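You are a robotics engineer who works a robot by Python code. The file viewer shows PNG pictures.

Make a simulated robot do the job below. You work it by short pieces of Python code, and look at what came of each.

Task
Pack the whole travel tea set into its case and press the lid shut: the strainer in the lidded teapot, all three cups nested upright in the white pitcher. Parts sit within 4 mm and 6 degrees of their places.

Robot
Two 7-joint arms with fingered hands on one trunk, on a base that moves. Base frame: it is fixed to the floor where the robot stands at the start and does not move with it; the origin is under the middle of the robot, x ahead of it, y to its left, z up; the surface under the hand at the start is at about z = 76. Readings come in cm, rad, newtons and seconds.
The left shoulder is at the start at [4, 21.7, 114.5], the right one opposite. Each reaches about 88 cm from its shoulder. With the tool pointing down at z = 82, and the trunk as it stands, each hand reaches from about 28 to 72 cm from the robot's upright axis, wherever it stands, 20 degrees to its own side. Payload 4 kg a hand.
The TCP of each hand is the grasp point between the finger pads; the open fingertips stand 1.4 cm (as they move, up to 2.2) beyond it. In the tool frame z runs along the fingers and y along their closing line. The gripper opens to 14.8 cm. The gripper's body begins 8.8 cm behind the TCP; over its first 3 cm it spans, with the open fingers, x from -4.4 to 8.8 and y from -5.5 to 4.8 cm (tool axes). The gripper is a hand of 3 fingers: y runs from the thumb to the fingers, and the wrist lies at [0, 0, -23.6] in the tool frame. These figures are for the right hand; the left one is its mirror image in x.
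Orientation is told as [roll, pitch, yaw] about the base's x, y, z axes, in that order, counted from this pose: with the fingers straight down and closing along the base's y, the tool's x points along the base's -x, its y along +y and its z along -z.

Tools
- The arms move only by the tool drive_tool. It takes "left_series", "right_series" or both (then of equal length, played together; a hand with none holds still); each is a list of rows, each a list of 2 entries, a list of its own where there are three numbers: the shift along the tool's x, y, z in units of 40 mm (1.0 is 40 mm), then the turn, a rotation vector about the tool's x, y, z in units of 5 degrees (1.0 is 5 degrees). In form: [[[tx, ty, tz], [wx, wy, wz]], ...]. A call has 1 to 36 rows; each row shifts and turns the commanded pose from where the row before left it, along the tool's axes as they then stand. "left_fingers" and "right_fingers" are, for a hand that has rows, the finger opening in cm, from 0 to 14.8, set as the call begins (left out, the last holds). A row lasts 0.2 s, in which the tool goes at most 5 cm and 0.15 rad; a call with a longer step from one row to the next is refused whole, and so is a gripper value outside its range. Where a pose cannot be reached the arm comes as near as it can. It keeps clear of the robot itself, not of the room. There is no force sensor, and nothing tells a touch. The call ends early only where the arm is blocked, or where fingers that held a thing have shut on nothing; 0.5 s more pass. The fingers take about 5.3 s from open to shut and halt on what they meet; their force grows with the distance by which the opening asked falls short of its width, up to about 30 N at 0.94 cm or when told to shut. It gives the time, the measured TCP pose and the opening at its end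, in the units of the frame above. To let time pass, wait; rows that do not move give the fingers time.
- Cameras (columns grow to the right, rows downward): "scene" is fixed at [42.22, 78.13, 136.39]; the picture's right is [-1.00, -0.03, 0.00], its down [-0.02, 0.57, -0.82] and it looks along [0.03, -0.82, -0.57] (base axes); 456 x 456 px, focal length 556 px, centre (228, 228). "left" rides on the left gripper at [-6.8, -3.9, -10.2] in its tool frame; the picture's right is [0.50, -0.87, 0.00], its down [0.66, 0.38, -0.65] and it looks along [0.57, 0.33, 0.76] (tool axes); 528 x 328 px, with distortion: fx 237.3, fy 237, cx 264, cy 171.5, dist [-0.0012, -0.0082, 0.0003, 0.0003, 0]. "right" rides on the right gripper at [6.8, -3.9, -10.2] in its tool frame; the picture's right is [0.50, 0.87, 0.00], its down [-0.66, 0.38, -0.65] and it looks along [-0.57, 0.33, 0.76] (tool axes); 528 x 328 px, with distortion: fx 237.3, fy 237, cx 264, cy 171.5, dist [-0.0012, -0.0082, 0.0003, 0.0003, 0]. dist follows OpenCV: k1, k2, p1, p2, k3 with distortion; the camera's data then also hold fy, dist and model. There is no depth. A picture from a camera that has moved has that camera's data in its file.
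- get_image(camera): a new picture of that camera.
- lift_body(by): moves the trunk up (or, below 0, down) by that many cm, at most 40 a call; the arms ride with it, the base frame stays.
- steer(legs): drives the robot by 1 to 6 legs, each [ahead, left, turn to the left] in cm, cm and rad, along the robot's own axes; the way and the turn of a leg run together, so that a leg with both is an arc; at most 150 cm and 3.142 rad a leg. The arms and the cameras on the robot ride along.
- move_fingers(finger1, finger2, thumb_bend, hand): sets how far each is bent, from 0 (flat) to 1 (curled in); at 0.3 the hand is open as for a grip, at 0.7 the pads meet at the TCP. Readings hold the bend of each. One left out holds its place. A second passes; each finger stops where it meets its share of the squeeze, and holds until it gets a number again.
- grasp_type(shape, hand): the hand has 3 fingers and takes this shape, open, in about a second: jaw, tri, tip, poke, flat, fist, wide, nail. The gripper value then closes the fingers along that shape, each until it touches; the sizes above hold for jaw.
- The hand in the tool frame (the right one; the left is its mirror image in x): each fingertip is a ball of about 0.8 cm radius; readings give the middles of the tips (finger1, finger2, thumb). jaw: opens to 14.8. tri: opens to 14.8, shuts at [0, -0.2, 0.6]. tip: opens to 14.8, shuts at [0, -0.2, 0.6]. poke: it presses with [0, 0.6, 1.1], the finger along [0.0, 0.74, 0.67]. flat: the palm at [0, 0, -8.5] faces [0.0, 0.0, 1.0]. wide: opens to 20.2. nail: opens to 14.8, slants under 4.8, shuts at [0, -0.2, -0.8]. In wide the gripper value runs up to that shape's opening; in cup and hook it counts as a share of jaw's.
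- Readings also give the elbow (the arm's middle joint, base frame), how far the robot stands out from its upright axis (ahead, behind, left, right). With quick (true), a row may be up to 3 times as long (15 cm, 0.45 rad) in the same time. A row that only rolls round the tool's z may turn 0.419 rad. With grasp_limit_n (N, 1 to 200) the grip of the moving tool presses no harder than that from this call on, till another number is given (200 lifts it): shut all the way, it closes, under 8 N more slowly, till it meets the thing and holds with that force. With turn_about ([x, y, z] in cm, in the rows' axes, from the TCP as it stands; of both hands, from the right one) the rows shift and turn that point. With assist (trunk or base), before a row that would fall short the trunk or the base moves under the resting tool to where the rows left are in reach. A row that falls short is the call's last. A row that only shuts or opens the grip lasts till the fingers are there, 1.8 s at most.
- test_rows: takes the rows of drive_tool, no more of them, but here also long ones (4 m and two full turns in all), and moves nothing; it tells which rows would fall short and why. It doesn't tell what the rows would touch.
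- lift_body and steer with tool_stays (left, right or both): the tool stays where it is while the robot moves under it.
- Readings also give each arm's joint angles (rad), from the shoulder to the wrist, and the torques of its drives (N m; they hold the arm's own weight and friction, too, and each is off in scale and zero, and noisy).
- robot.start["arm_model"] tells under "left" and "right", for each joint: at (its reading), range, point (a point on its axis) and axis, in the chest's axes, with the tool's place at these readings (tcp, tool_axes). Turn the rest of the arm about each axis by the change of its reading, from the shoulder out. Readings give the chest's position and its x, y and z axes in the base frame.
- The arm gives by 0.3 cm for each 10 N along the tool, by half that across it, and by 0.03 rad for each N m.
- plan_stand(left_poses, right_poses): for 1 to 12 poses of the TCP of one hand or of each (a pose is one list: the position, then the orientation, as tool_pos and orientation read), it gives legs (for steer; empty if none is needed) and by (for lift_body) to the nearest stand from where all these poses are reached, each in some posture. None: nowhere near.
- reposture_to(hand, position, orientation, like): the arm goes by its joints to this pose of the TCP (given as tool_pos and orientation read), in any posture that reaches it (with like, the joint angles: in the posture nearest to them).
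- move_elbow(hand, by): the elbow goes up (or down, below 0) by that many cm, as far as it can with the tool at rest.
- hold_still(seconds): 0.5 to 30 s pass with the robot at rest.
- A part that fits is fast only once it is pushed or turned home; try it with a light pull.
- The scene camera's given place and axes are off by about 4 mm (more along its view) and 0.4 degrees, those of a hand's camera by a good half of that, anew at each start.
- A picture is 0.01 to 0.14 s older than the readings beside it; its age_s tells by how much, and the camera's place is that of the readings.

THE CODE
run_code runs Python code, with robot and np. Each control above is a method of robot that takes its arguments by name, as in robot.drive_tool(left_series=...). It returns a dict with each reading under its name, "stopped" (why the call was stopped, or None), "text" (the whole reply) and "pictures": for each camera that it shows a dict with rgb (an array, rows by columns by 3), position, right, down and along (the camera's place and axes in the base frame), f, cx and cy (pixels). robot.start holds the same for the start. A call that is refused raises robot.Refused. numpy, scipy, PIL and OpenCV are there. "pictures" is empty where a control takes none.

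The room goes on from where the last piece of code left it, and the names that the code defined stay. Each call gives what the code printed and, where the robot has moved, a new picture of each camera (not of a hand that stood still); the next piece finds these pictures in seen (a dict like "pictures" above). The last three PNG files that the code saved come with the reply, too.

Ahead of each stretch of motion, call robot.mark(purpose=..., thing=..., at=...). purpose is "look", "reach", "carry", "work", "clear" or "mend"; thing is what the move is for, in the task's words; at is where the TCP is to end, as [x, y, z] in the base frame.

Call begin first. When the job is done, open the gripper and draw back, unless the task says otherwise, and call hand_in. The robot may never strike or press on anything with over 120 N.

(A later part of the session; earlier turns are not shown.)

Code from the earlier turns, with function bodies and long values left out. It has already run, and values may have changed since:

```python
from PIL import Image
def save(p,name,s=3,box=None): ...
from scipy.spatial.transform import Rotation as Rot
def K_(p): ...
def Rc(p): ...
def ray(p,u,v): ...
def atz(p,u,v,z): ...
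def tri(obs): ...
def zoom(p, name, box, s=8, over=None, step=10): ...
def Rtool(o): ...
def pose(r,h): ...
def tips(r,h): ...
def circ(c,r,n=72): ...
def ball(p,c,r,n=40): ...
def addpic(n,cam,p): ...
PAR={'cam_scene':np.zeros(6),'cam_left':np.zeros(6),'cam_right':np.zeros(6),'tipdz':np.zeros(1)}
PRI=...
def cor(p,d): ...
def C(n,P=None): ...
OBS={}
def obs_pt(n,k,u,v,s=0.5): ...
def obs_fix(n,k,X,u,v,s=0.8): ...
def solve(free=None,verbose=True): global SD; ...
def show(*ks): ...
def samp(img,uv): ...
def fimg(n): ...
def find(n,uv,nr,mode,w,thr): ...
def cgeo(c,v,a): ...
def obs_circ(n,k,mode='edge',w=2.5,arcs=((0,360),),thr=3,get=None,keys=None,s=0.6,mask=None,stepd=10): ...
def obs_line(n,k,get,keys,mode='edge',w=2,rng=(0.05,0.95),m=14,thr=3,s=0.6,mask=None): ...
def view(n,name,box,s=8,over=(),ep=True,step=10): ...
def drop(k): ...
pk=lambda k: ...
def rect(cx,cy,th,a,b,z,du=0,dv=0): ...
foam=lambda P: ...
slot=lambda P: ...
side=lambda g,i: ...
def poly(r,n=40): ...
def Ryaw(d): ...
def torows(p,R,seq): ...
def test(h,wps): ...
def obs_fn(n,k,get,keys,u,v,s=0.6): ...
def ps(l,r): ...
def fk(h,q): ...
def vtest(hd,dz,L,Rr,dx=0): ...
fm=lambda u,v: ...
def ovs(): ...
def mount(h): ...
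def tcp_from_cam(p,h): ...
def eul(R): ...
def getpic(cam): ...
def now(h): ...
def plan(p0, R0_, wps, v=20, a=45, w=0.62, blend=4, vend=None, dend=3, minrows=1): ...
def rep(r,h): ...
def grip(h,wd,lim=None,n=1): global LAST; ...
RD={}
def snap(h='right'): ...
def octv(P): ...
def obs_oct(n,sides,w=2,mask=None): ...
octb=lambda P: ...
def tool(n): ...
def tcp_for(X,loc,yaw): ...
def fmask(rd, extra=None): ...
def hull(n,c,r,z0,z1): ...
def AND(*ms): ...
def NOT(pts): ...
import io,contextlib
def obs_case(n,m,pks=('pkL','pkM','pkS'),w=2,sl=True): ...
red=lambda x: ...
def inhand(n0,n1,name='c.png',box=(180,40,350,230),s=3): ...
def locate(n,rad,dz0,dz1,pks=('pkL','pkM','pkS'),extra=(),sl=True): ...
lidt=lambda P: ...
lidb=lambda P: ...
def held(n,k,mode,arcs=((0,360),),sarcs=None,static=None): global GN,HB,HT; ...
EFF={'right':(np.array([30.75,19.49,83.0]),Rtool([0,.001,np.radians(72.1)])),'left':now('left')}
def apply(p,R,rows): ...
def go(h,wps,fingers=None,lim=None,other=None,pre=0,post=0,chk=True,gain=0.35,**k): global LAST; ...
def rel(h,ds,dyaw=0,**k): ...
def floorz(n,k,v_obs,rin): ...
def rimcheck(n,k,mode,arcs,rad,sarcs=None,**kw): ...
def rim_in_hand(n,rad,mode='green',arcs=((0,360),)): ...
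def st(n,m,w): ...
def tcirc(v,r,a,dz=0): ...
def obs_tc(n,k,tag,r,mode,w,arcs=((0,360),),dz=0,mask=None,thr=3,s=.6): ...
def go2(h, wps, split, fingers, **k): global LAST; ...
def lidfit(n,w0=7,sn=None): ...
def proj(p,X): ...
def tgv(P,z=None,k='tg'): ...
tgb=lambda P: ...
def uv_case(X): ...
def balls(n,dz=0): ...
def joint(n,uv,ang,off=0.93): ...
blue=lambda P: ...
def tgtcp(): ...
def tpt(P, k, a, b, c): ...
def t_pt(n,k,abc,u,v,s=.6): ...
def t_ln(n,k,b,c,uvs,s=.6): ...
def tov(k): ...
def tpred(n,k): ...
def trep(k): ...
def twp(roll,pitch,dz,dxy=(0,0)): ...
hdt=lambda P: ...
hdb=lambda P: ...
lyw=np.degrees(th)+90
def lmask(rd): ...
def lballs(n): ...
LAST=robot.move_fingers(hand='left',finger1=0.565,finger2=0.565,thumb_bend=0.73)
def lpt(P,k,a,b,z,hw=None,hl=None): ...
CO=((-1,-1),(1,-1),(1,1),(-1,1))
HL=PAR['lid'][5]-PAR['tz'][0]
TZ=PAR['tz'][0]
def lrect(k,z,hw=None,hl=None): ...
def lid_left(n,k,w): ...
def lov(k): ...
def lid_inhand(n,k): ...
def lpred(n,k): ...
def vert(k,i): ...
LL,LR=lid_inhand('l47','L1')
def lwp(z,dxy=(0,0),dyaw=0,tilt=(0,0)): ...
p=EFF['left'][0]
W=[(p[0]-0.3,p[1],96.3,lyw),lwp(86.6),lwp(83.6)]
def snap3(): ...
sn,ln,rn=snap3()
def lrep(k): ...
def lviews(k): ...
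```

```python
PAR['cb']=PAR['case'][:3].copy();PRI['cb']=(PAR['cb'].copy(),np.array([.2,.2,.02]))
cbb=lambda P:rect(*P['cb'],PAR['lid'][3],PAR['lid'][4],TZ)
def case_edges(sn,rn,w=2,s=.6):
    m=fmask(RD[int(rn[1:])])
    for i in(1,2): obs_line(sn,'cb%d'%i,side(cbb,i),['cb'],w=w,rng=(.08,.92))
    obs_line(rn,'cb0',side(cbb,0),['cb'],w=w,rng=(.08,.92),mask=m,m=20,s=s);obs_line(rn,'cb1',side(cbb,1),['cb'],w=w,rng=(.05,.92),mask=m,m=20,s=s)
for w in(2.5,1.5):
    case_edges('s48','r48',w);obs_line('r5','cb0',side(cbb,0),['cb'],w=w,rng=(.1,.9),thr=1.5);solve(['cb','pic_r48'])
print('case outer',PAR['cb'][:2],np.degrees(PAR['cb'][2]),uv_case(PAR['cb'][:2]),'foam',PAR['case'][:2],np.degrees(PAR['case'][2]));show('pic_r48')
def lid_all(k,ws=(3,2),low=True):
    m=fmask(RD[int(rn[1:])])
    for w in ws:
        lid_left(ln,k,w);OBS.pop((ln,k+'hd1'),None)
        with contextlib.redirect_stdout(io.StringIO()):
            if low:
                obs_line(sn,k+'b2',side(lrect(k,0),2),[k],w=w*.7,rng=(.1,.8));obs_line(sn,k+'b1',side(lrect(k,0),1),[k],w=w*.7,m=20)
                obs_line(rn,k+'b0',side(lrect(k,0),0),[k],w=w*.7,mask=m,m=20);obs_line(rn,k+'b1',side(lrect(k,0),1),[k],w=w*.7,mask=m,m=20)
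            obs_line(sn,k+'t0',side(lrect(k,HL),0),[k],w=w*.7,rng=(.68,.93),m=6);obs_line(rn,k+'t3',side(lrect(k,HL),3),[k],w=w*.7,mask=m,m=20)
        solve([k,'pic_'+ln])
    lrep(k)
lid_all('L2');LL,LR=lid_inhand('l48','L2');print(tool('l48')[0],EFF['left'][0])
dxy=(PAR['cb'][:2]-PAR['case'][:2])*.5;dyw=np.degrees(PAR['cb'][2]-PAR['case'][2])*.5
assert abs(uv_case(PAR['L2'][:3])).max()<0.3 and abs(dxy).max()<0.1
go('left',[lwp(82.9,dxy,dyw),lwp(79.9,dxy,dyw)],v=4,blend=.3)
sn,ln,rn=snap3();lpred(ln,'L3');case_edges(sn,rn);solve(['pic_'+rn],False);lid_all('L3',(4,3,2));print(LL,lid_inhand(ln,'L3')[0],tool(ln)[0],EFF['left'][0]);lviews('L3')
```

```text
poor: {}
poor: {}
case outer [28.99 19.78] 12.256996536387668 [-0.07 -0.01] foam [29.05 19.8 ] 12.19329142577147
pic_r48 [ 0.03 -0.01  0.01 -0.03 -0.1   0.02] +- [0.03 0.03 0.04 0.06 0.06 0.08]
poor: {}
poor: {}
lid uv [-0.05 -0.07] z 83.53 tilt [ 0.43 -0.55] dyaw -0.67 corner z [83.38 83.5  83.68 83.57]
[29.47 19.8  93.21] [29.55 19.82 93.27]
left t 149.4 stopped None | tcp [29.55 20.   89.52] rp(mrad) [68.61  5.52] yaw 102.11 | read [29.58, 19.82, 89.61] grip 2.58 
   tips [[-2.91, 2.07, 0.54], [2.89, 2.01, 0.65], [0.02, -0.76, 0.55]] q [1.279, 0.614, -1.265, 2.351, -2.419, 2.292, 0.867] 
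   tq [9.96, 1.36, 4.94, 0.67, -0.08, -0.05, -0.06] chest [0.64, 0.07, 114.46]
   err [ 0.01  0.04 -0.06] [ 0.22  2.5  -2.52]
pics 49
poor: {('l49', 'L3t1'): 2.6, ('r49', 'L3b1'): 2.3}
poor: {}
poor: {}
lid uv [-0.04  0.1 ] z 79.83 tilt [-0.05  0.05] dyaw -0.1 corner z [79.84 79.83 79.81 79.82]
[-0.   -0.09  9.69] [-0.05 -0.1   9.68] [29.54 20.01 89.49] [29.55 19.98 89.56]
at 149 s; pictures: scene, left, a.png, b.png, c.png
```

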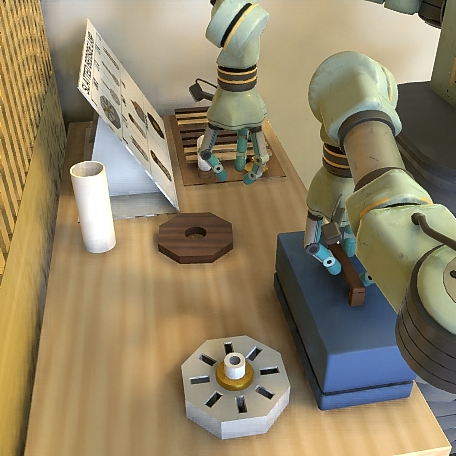

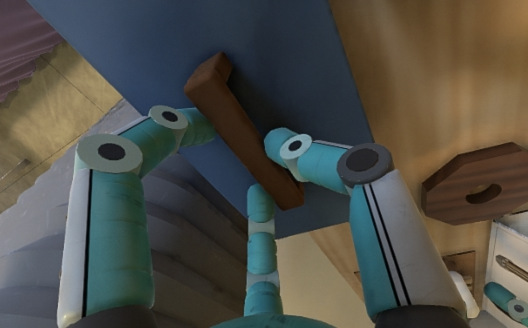

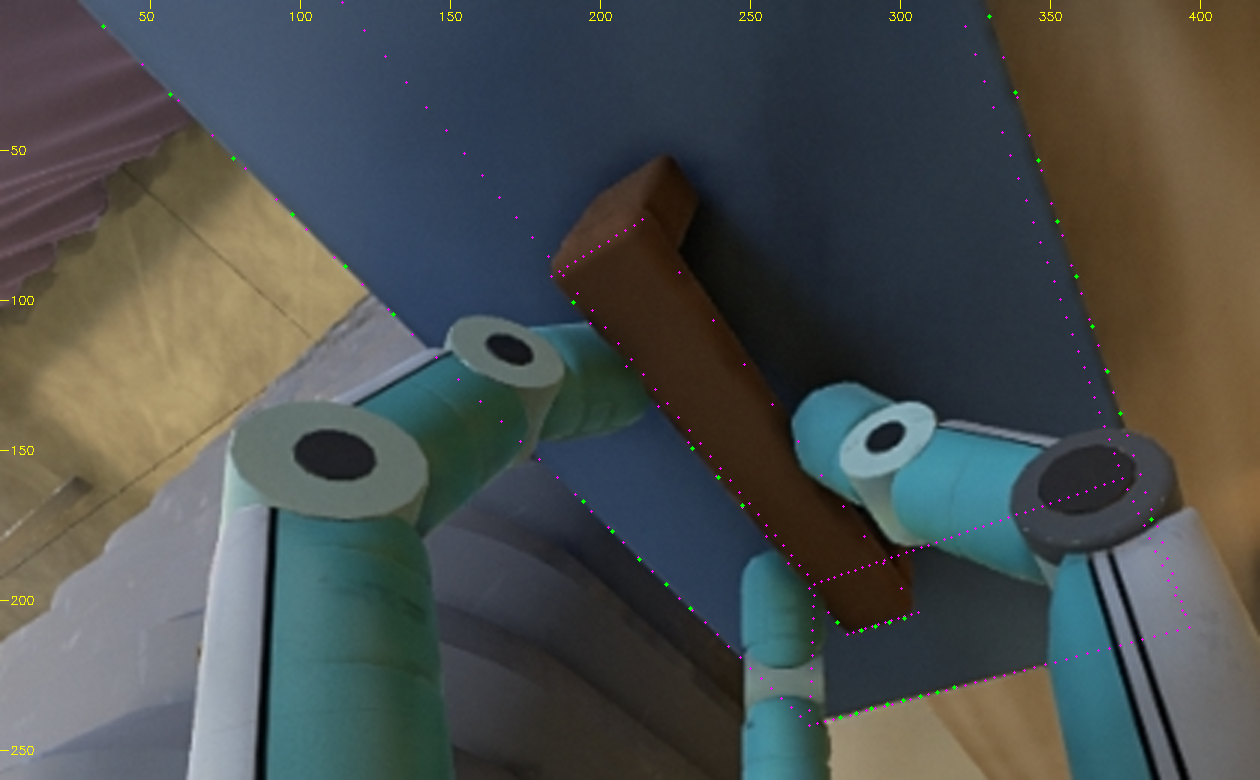

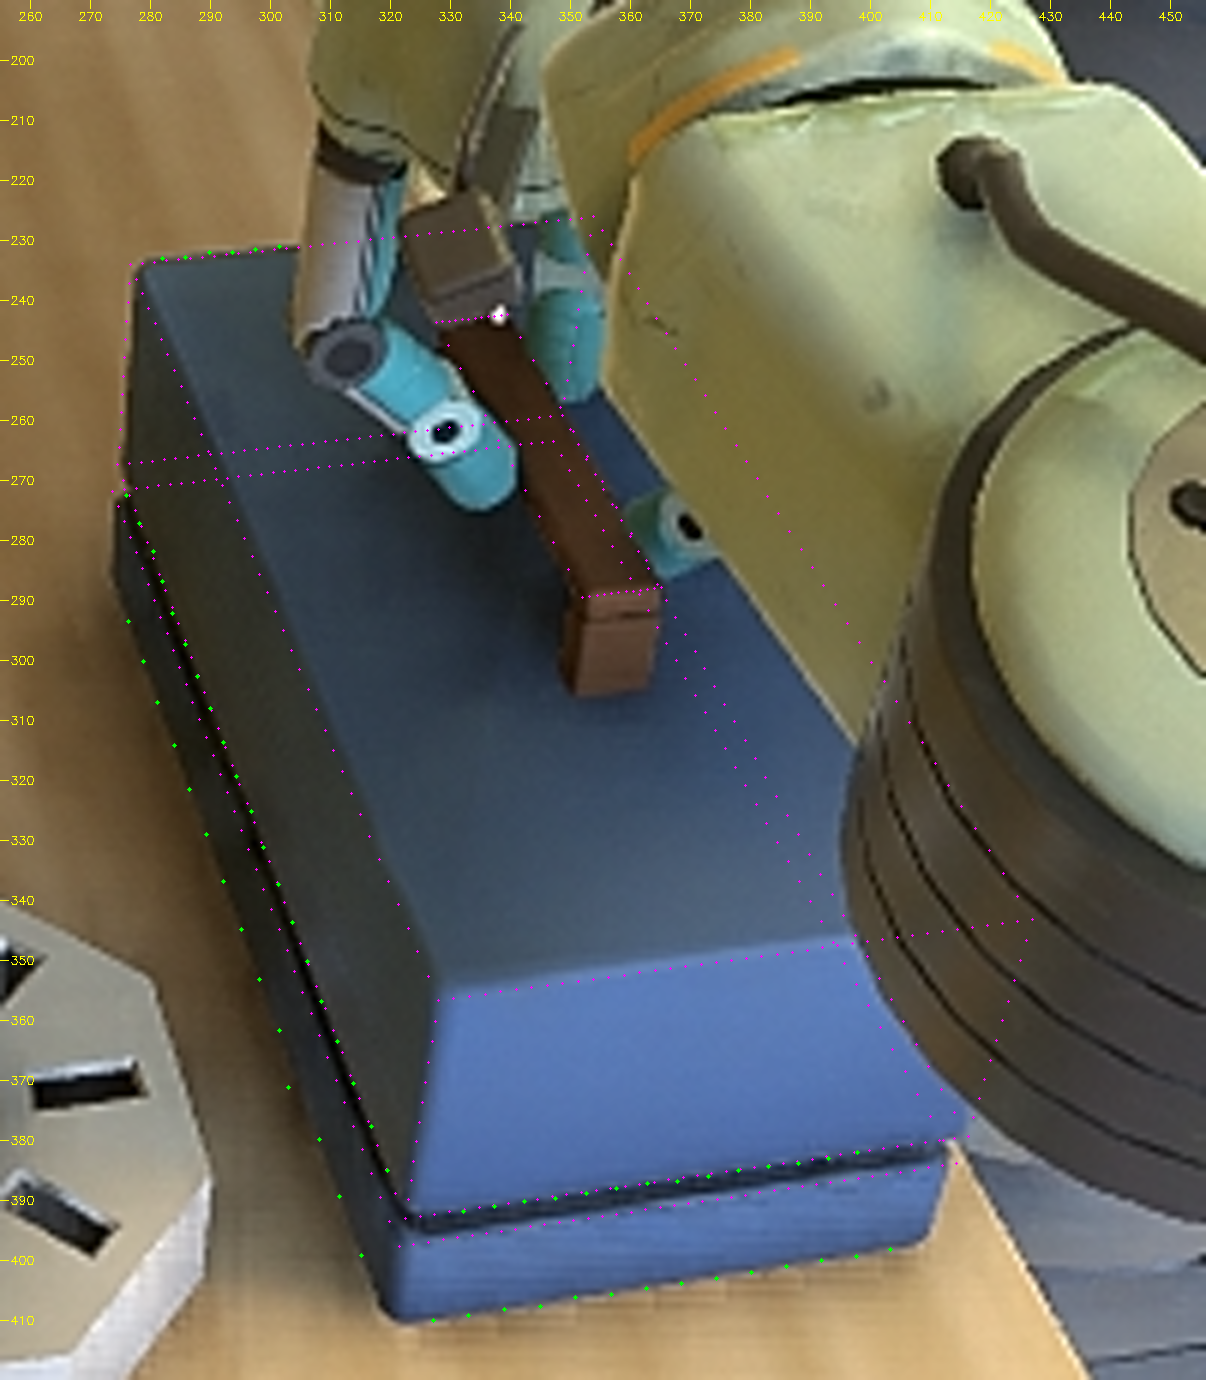

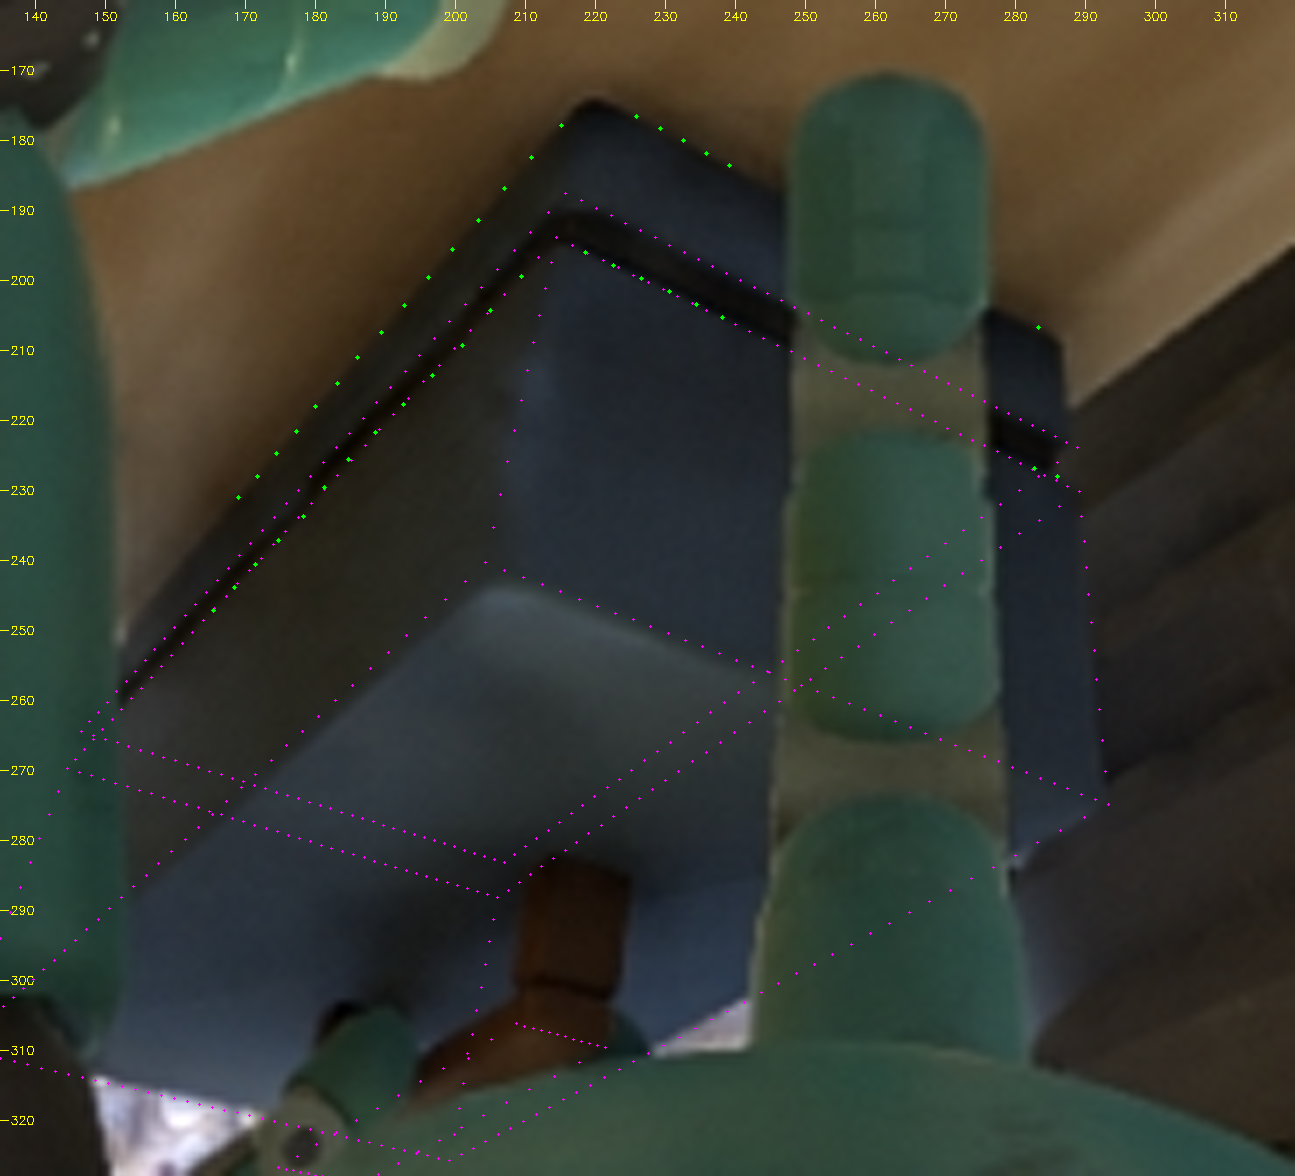

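```python
rel('left',[(0.01,-0.08,-0.25),(0.01,-0.08,-1.0)],dyaw=0.08,v=2,blend=.1)
sn,ln,rn=snap3();lpred(ln,'L4');case_edges(sn,rn);solve(['pic_'+rn],False);lid_all('L4',(5,3,2),low=False);print(LL,lid_inhand(ln,'L4')[0],tool(ln)[0],EFF['left'][0])
def seam(name='b.png'):
    zoom(C(sn),'t.png',(265,220,425,420),6);a=np.array(Image.open('t.png'));zoom(C(rn),'t.png',(140,150,300,328),6);b=np.array(Image.open('t.png'))
    b=np.pad(b,((0,a.shape[0]-b.shape[0]),(0,0),(0,0)));x=np.concatenate([a,b],1);Image.fromarray((255*(x/255.)**0.65).astype(np.uint8)).save('t.png')
seam();inhand('l49',ln,box=(150,30,400,250),s=2)
```

```text
left t 150.5 stopped None | tcp [29.72 19.85 88.72] rp(mrad) [66.84  6.46] yaw 102.13 | read [29.64, 19.66, 88.68] grip 2.57 
   tips [[-2.91, 2.07, 0.54], [2.89, 2.01, 0.65], [0.06, -0.88, 0.44]] q [1.264, 0.613, -1.281, 2.346, -2.438, 2.278, 0.871] 
   tq [8.68, 0.41, 4.02, 1.53, 0.32, 0.05, -0.07] chest [0.65, 0.06, 114.47]
   err [ 0.17 -0.04  0.16] [-0.41 -0.31 -2.56]
pics 50
poor: {('l50', 'L4t1'): 3.1}
poor: {}
poor: {}
lid uv [ 0.06 -0.07] z 79.08 tilt [0.41 0.52] dyaw -0.56 corner z [79.05 78.94 79.11 79.23]
[-0.   -0.09  9.69] [-0.06 -0.02  9.63] [29.73 19.87 88.69] [29.62 19.88 88.61]
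at 151 s; pictures: scene, left, t.png, c.png
```

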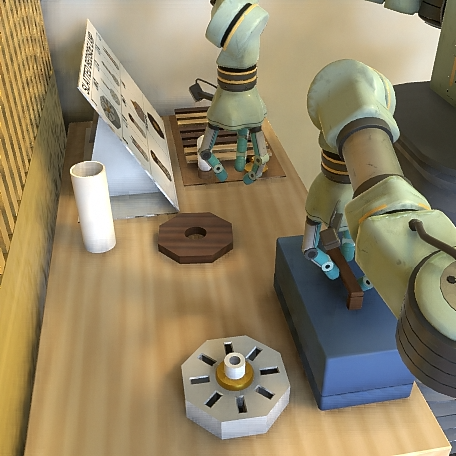

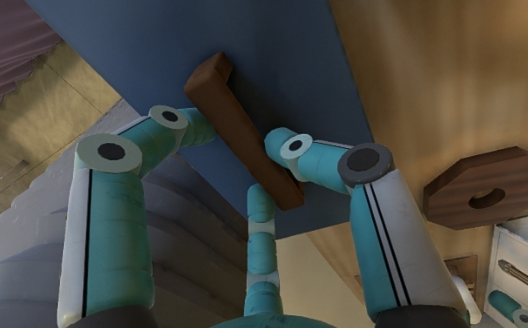

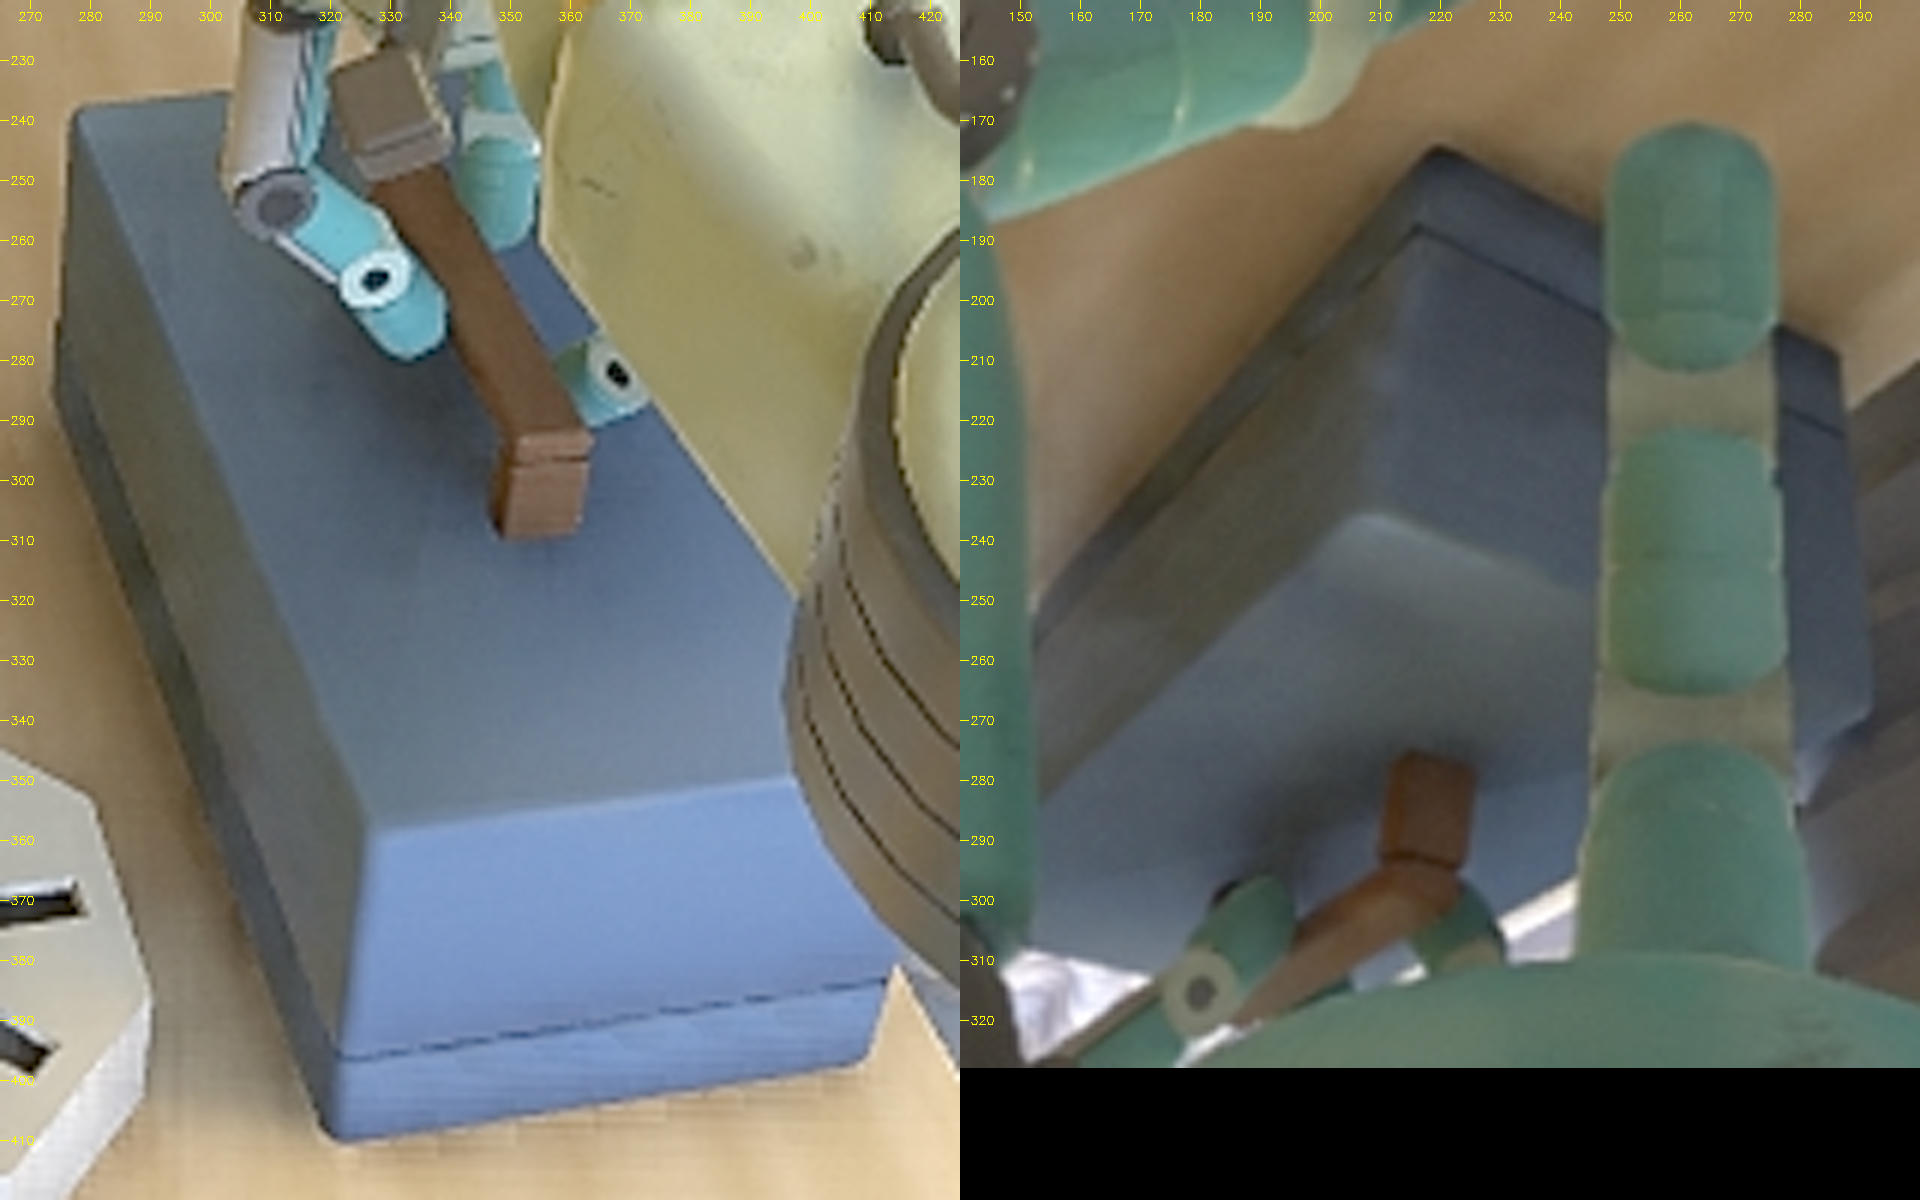

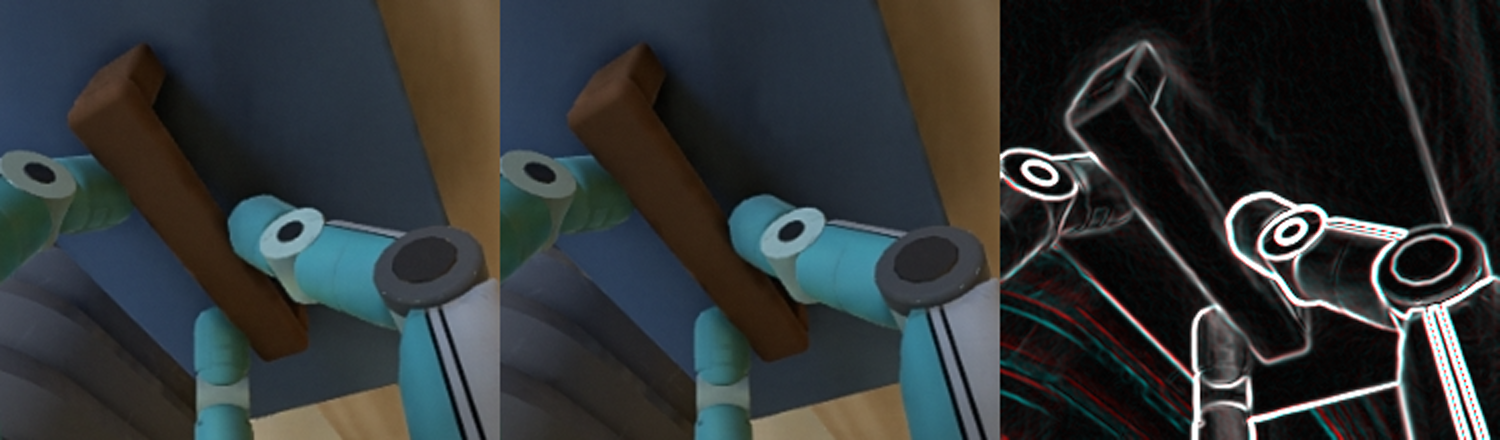

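```python
def force(rd,rd0,h='left'):
    q=np.array(rd[h+'_joint angles']);f0=fk(h,q)[0];J=np.array([(fk(h,q+1e-4*np.eye(7)[i])[0]-f0)/1e-2 for i in range(7)])@np.array(rd['chest axes'])
    dt=np.array(rd[h+'_joint torques'])-rd0[h+'_joint torques'];w=np.array([1,1,1,1,4,4,4.])
    return np.linalg.lstsq(J*w[:,None],dt*w,rcond=None)[0]
print(force(RD[50],RD[49]))
rel('left',[(-0.05,0,-0.55)],v=1.5,gain=0)
print('force by hand',force(LAST,RD[49]))
sn,ln,rn=snap3();seam();inhand('l49',ln,box=(150,30,400,250),s=2)
```

```text
[-2.01 -1.99 -2.53]
left t 151.2 stopped None | tcp [29.62 19.89 88.46] rp(mrad) [67.08  7.3 ] yaw 102.12 | read [29.63, 19.79, 88.52] grip 2.56 
   tips [[-2.87, 1.88, 0.6], [2.94, 1.89, 0.62], [0.06, -0.88, 0.44]] q [1.26, 0.614, -1.283, 2.346, -2.442, 2.272, 0.871] 
   tq [7.08, 1.95, 2.6, 0.68, 0.13, -0.06, -0.12] chest [0.47, 0.12, 114.49]
   err [0.06 0.01 0.4 ] [-1.14 -0.14 -1.96]
force by hand [-1.17 -0.4  -9.08]
pics 51
at 151 s; pictures: scene, t.png, c.png
```

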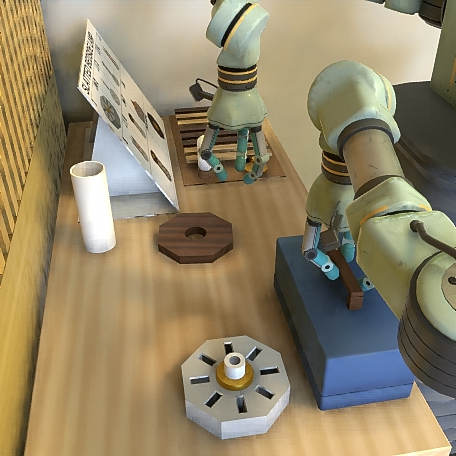

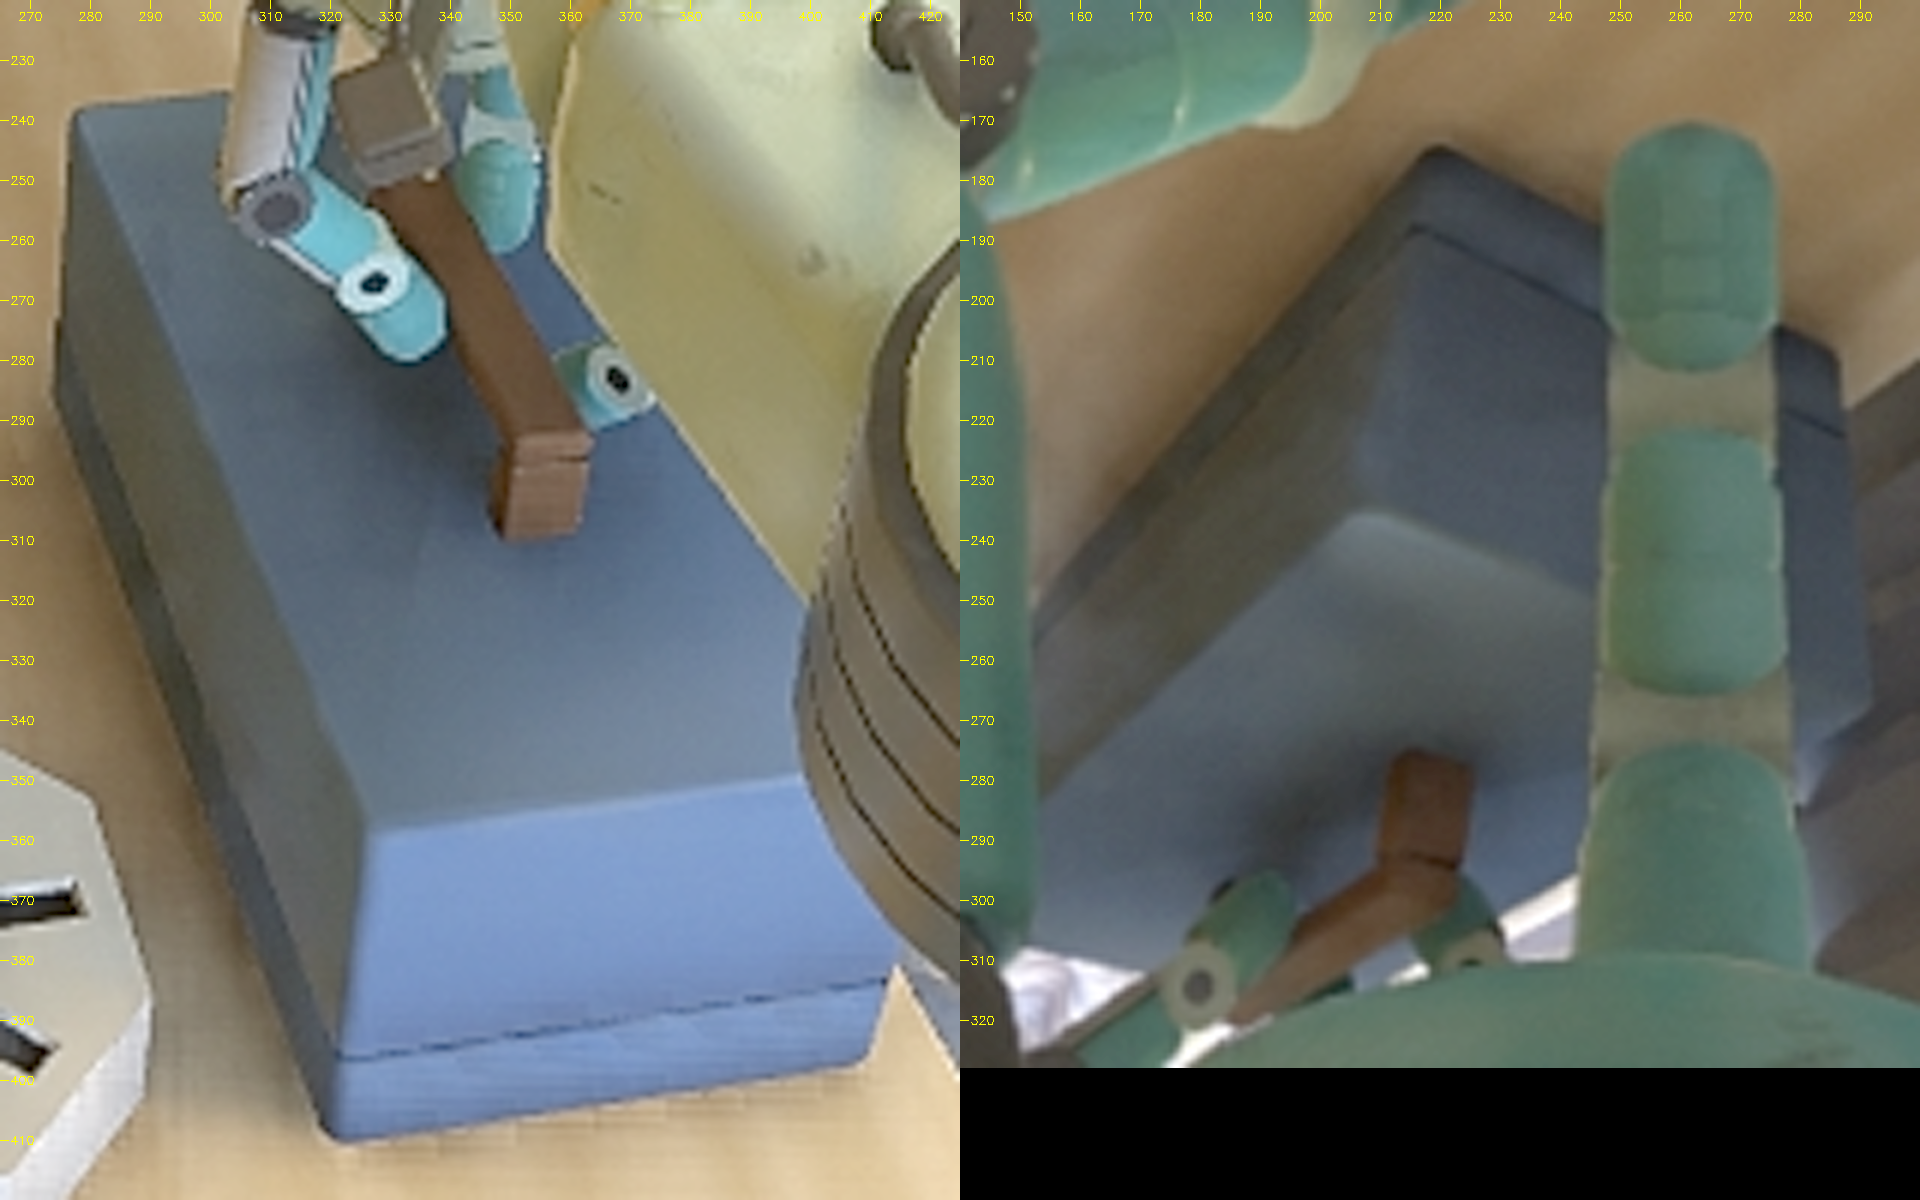

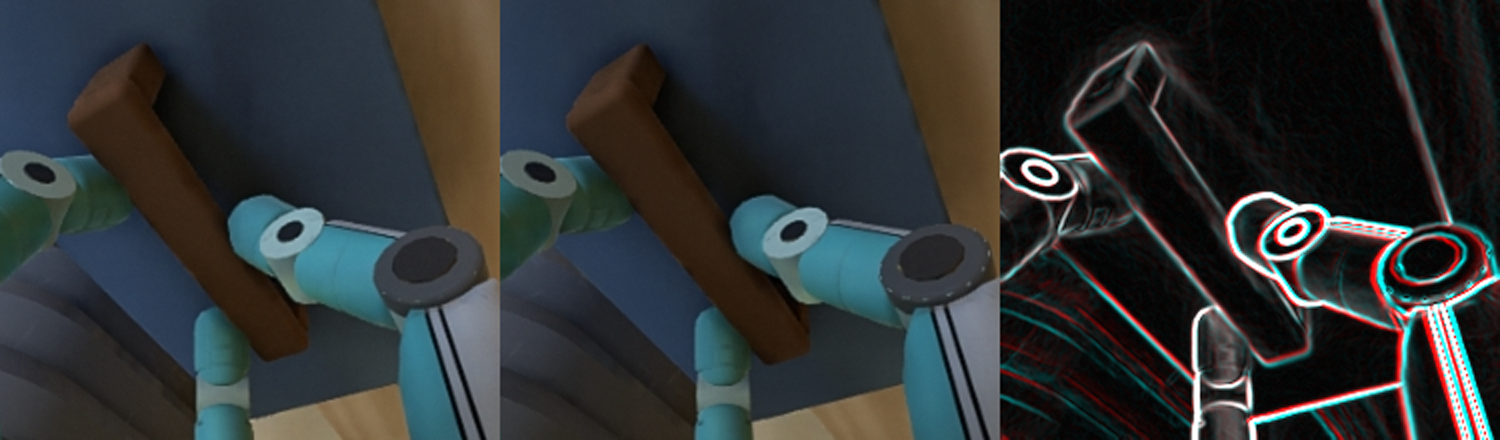

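```python
sn,ln,rn=snap3()
print(now('left'), EFF['left'])
print(force(LAST,RD[49]))
seam()
```

```text
pics 52
(array([29.62, 19.89, 88.46]), array([[ 0.21, -0.98, -0.06],
       [-0.98, -0.21, -0.02],
       [ 0.01,  0.07, -1.  ]])) (array([29.57, 19.88, 88.06]), array([[ 0.21, -0.98, -0.06],
       [-0.98, -0.21, -0.02],
       [ 0.01,  0.07, -1.  ]]))
[-1.17 -0.4  -9.08]
at 151 s; pictures: t.png
```

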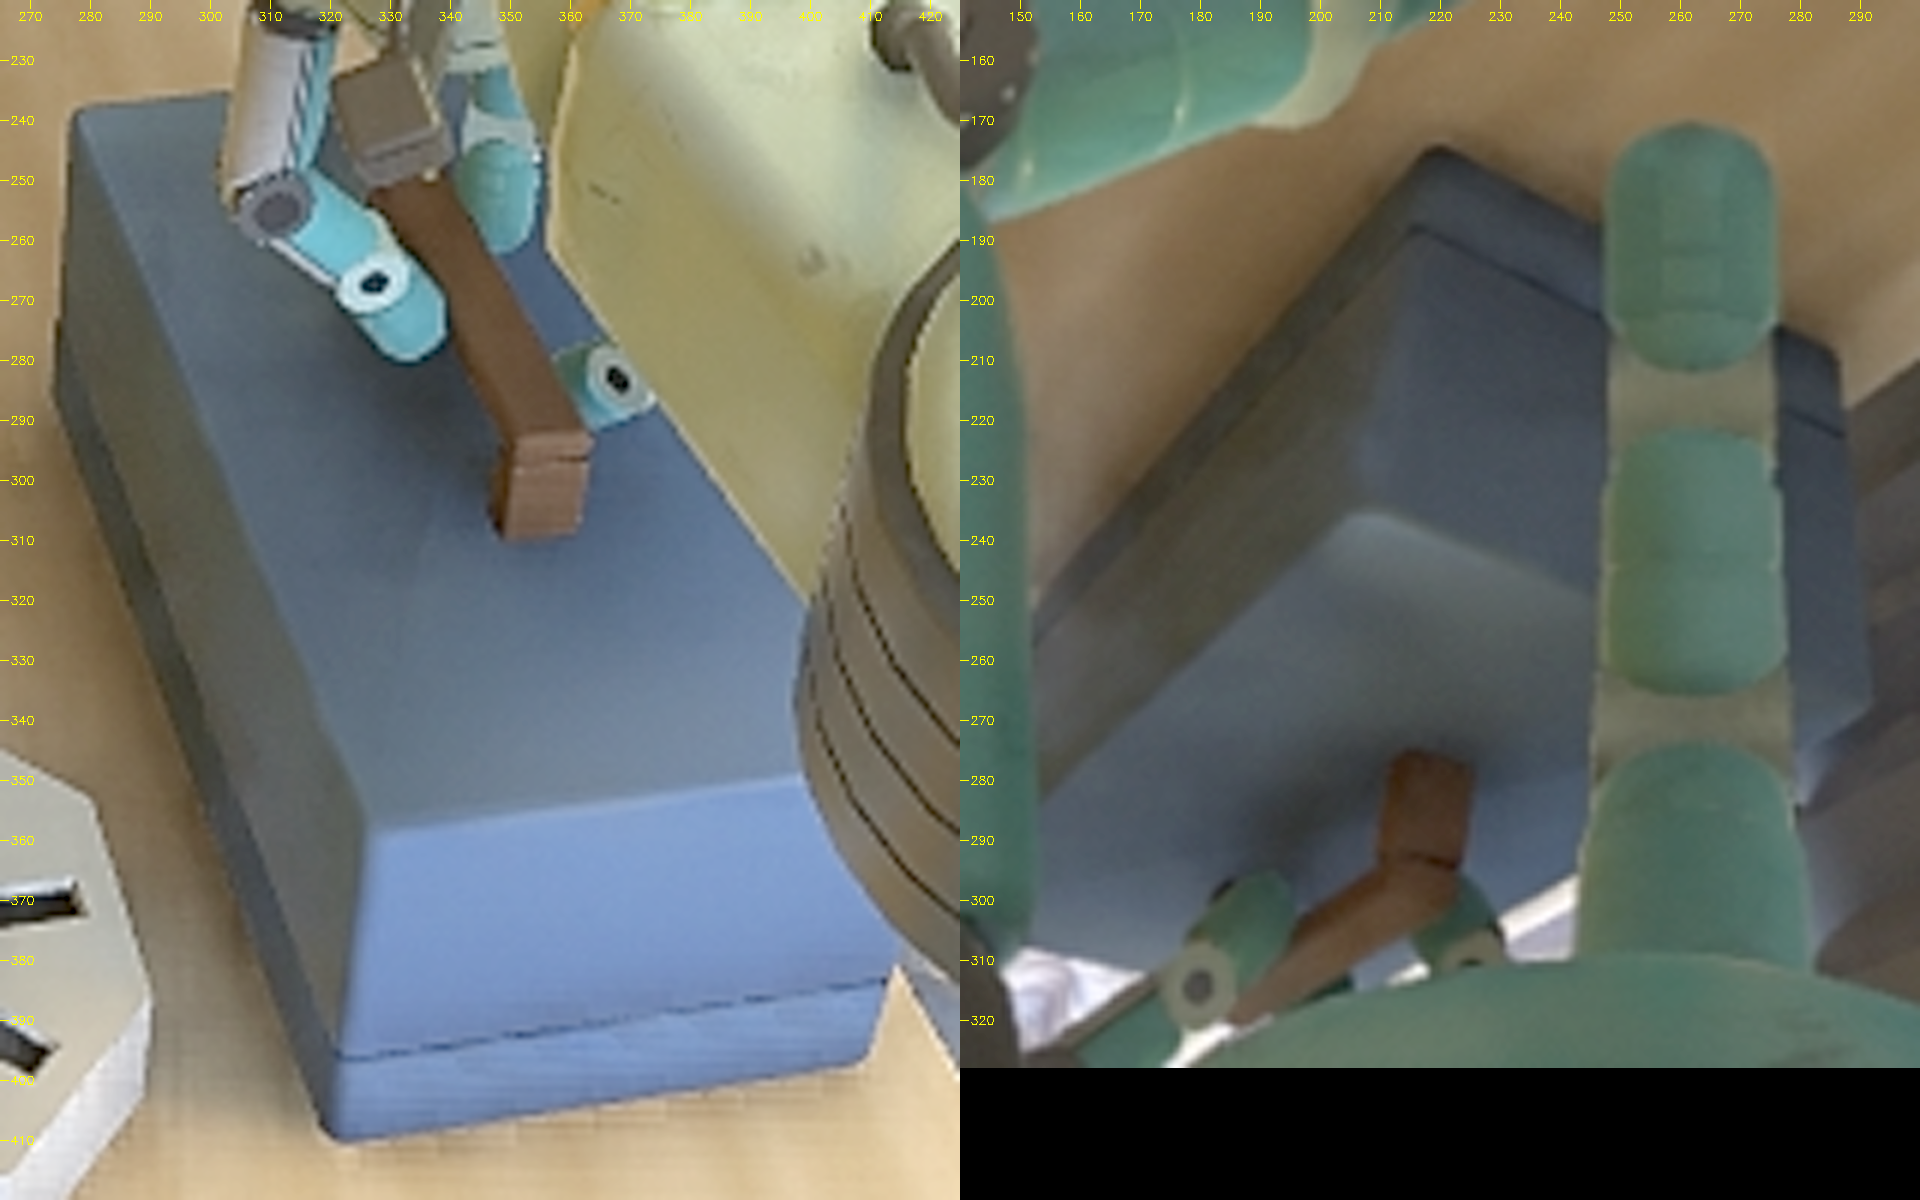

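```python
robot.mark(purpose='work',thing='case lid',at=[29.6,19.9,87.9])
rel('left',[(0,0,-0.7)],v=1.5,gain=0)
print(now('left')[0], force(LAST,RD[49]))
sn,ln,rn=snap3()
seam()
```

```text
left t 152.2 stopped None | tcp [29.49 19.86 87.16] rp(mrad) [70.51  6.16] yaw 102.04 | read [29.51, 19.71, 87.17] grip 1.98 
   tips [[-3.0, 1.54, 0.53], [2.77, 1.5, 0.47], [0.01, -0.39, 0.28]] q [1.236, 0.618, -1.302, 2.344, -2.464, 2.253, 0.874] 
   tq [9.71, 2.14, 4.84, 1.9, -0.02, 0.0, -0.01] chest [0.61, 0.18, 114.49]
   err [-0.07 -0.02 -0.2 ] [-0.74  3.46 -3.39]
[29.49 19.86 87.16] [-0.42  0.45 -0.15]
pics 53
at 152 s; pictures: scene, left, t.png
```

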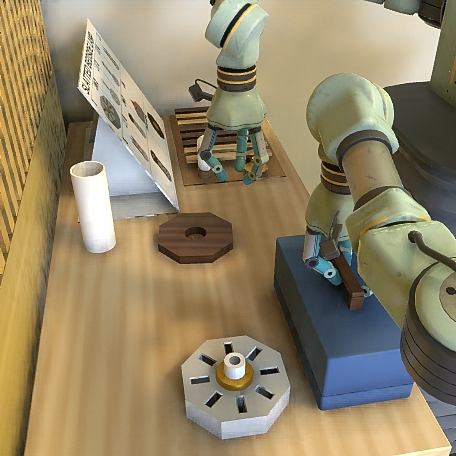

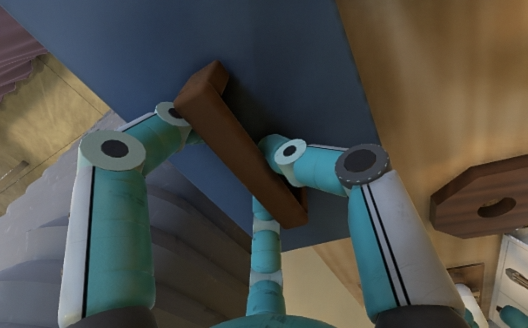

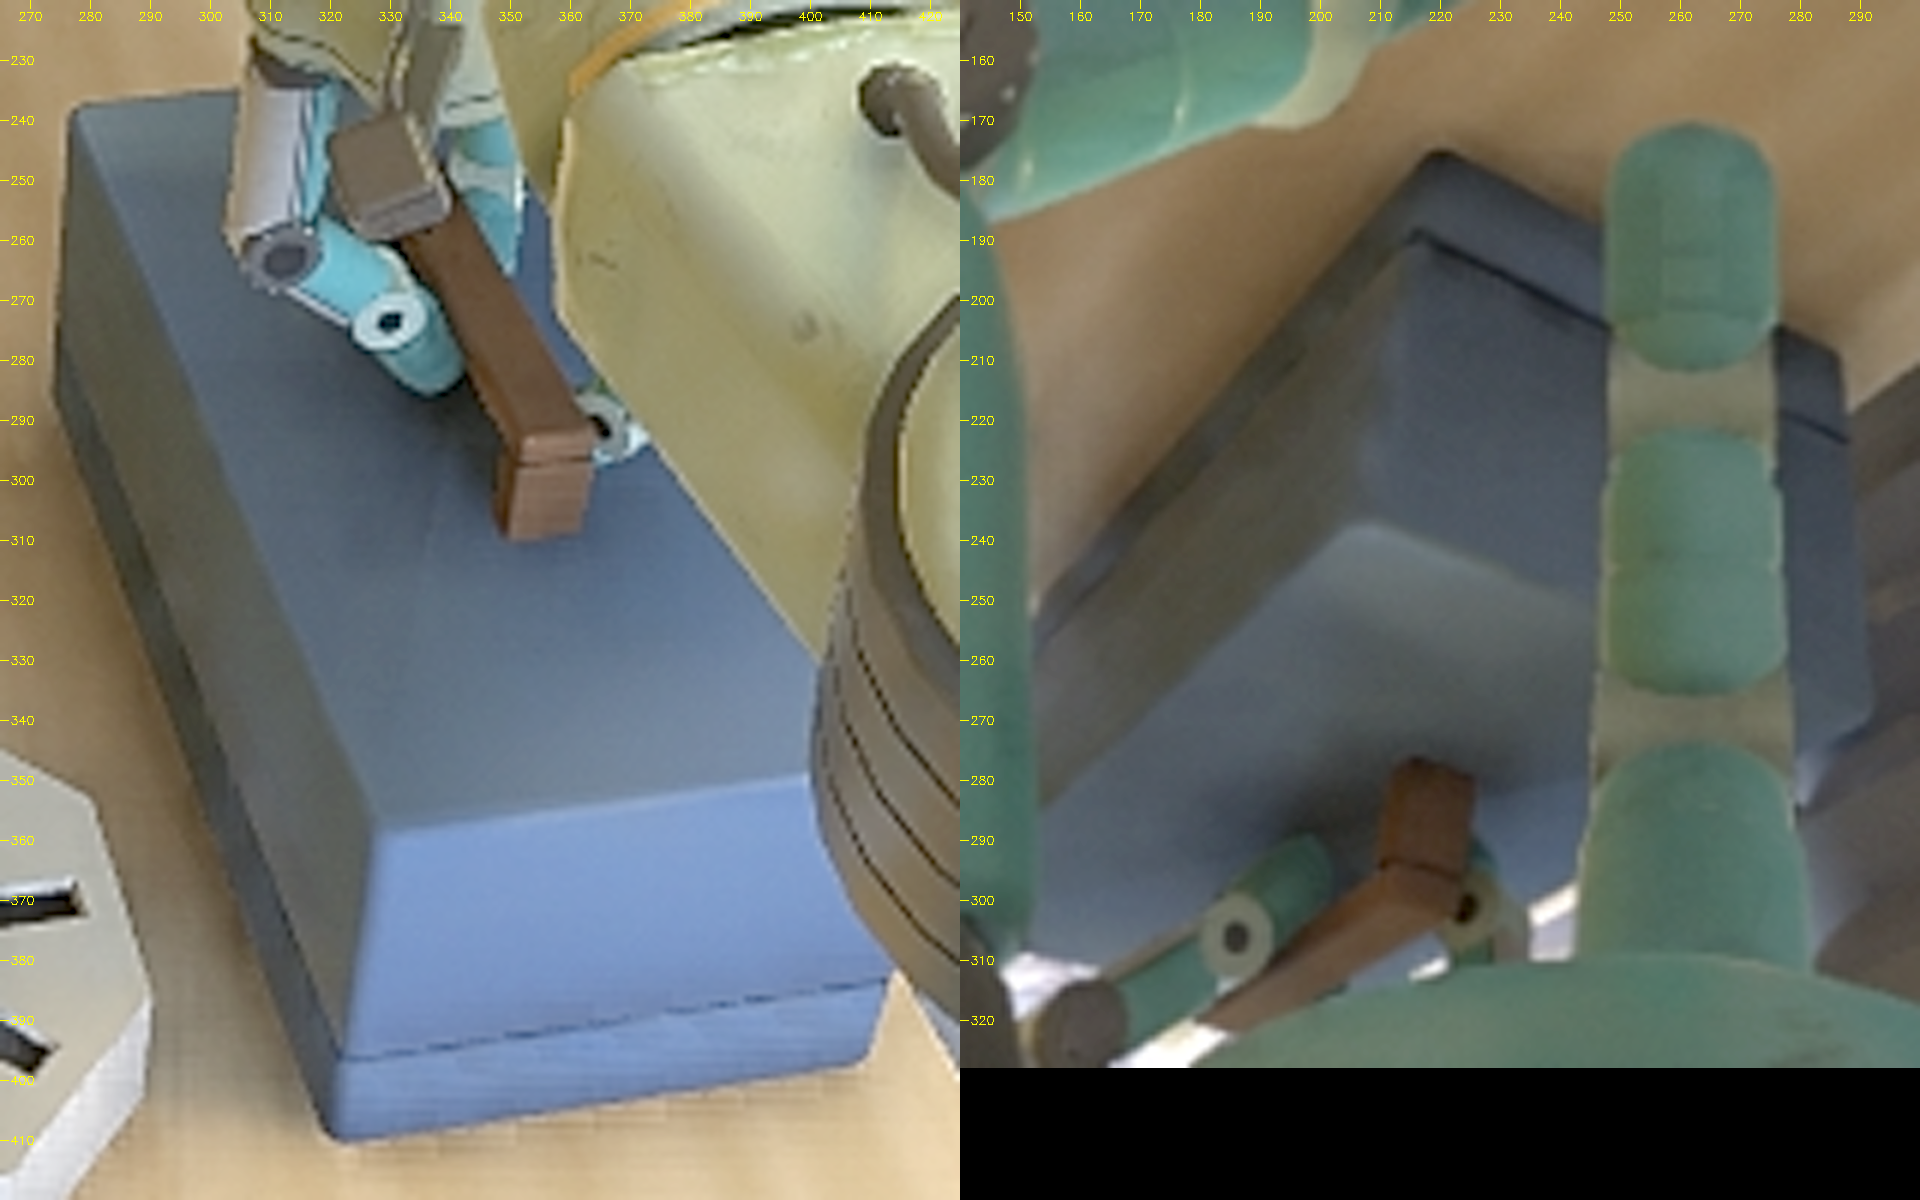

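```python
robot.mark(purpose='work',thing='case lid',at=[29.55,19.9,86.7])
rel('left',[(0,0,-1.1)],v=1.5,gain=0)
print(now('left')[0], EFF['left'][0], force(LAST,RD[49]))
sn,ln,rn=snap3()
seam()
```

```text
left t 153.4 stopped None | tcp [29.52 19.89 86.9 ] rp(mrad) [73.17  5.62] yaw 102.14 | read [29.56, 19.82, 86.84] grip 1.82 
   tips [[-2.89, 1.45, 0.4], [2.84, 1.45, 0.39], [-0.05, -0.2, 0.09]] q [1.227, 0.621, -1.309, 2.335, -2.47, 2.243, 0.867] 
   tq [6.76, 2.08, 2.2, 0.12, -0.43, -0.37, -0.11] chest [0.36, 0.08, 114.45]
   err [-0.04  0.01  0.64] [-0.78  6.17 -1.61]
[29.52 19.89 86.9 ] [29.57 19.88 86.26] [  0.87  -0.09 -12.18]
pics 54
at 153 s; pictures: scene, left, t.png
```

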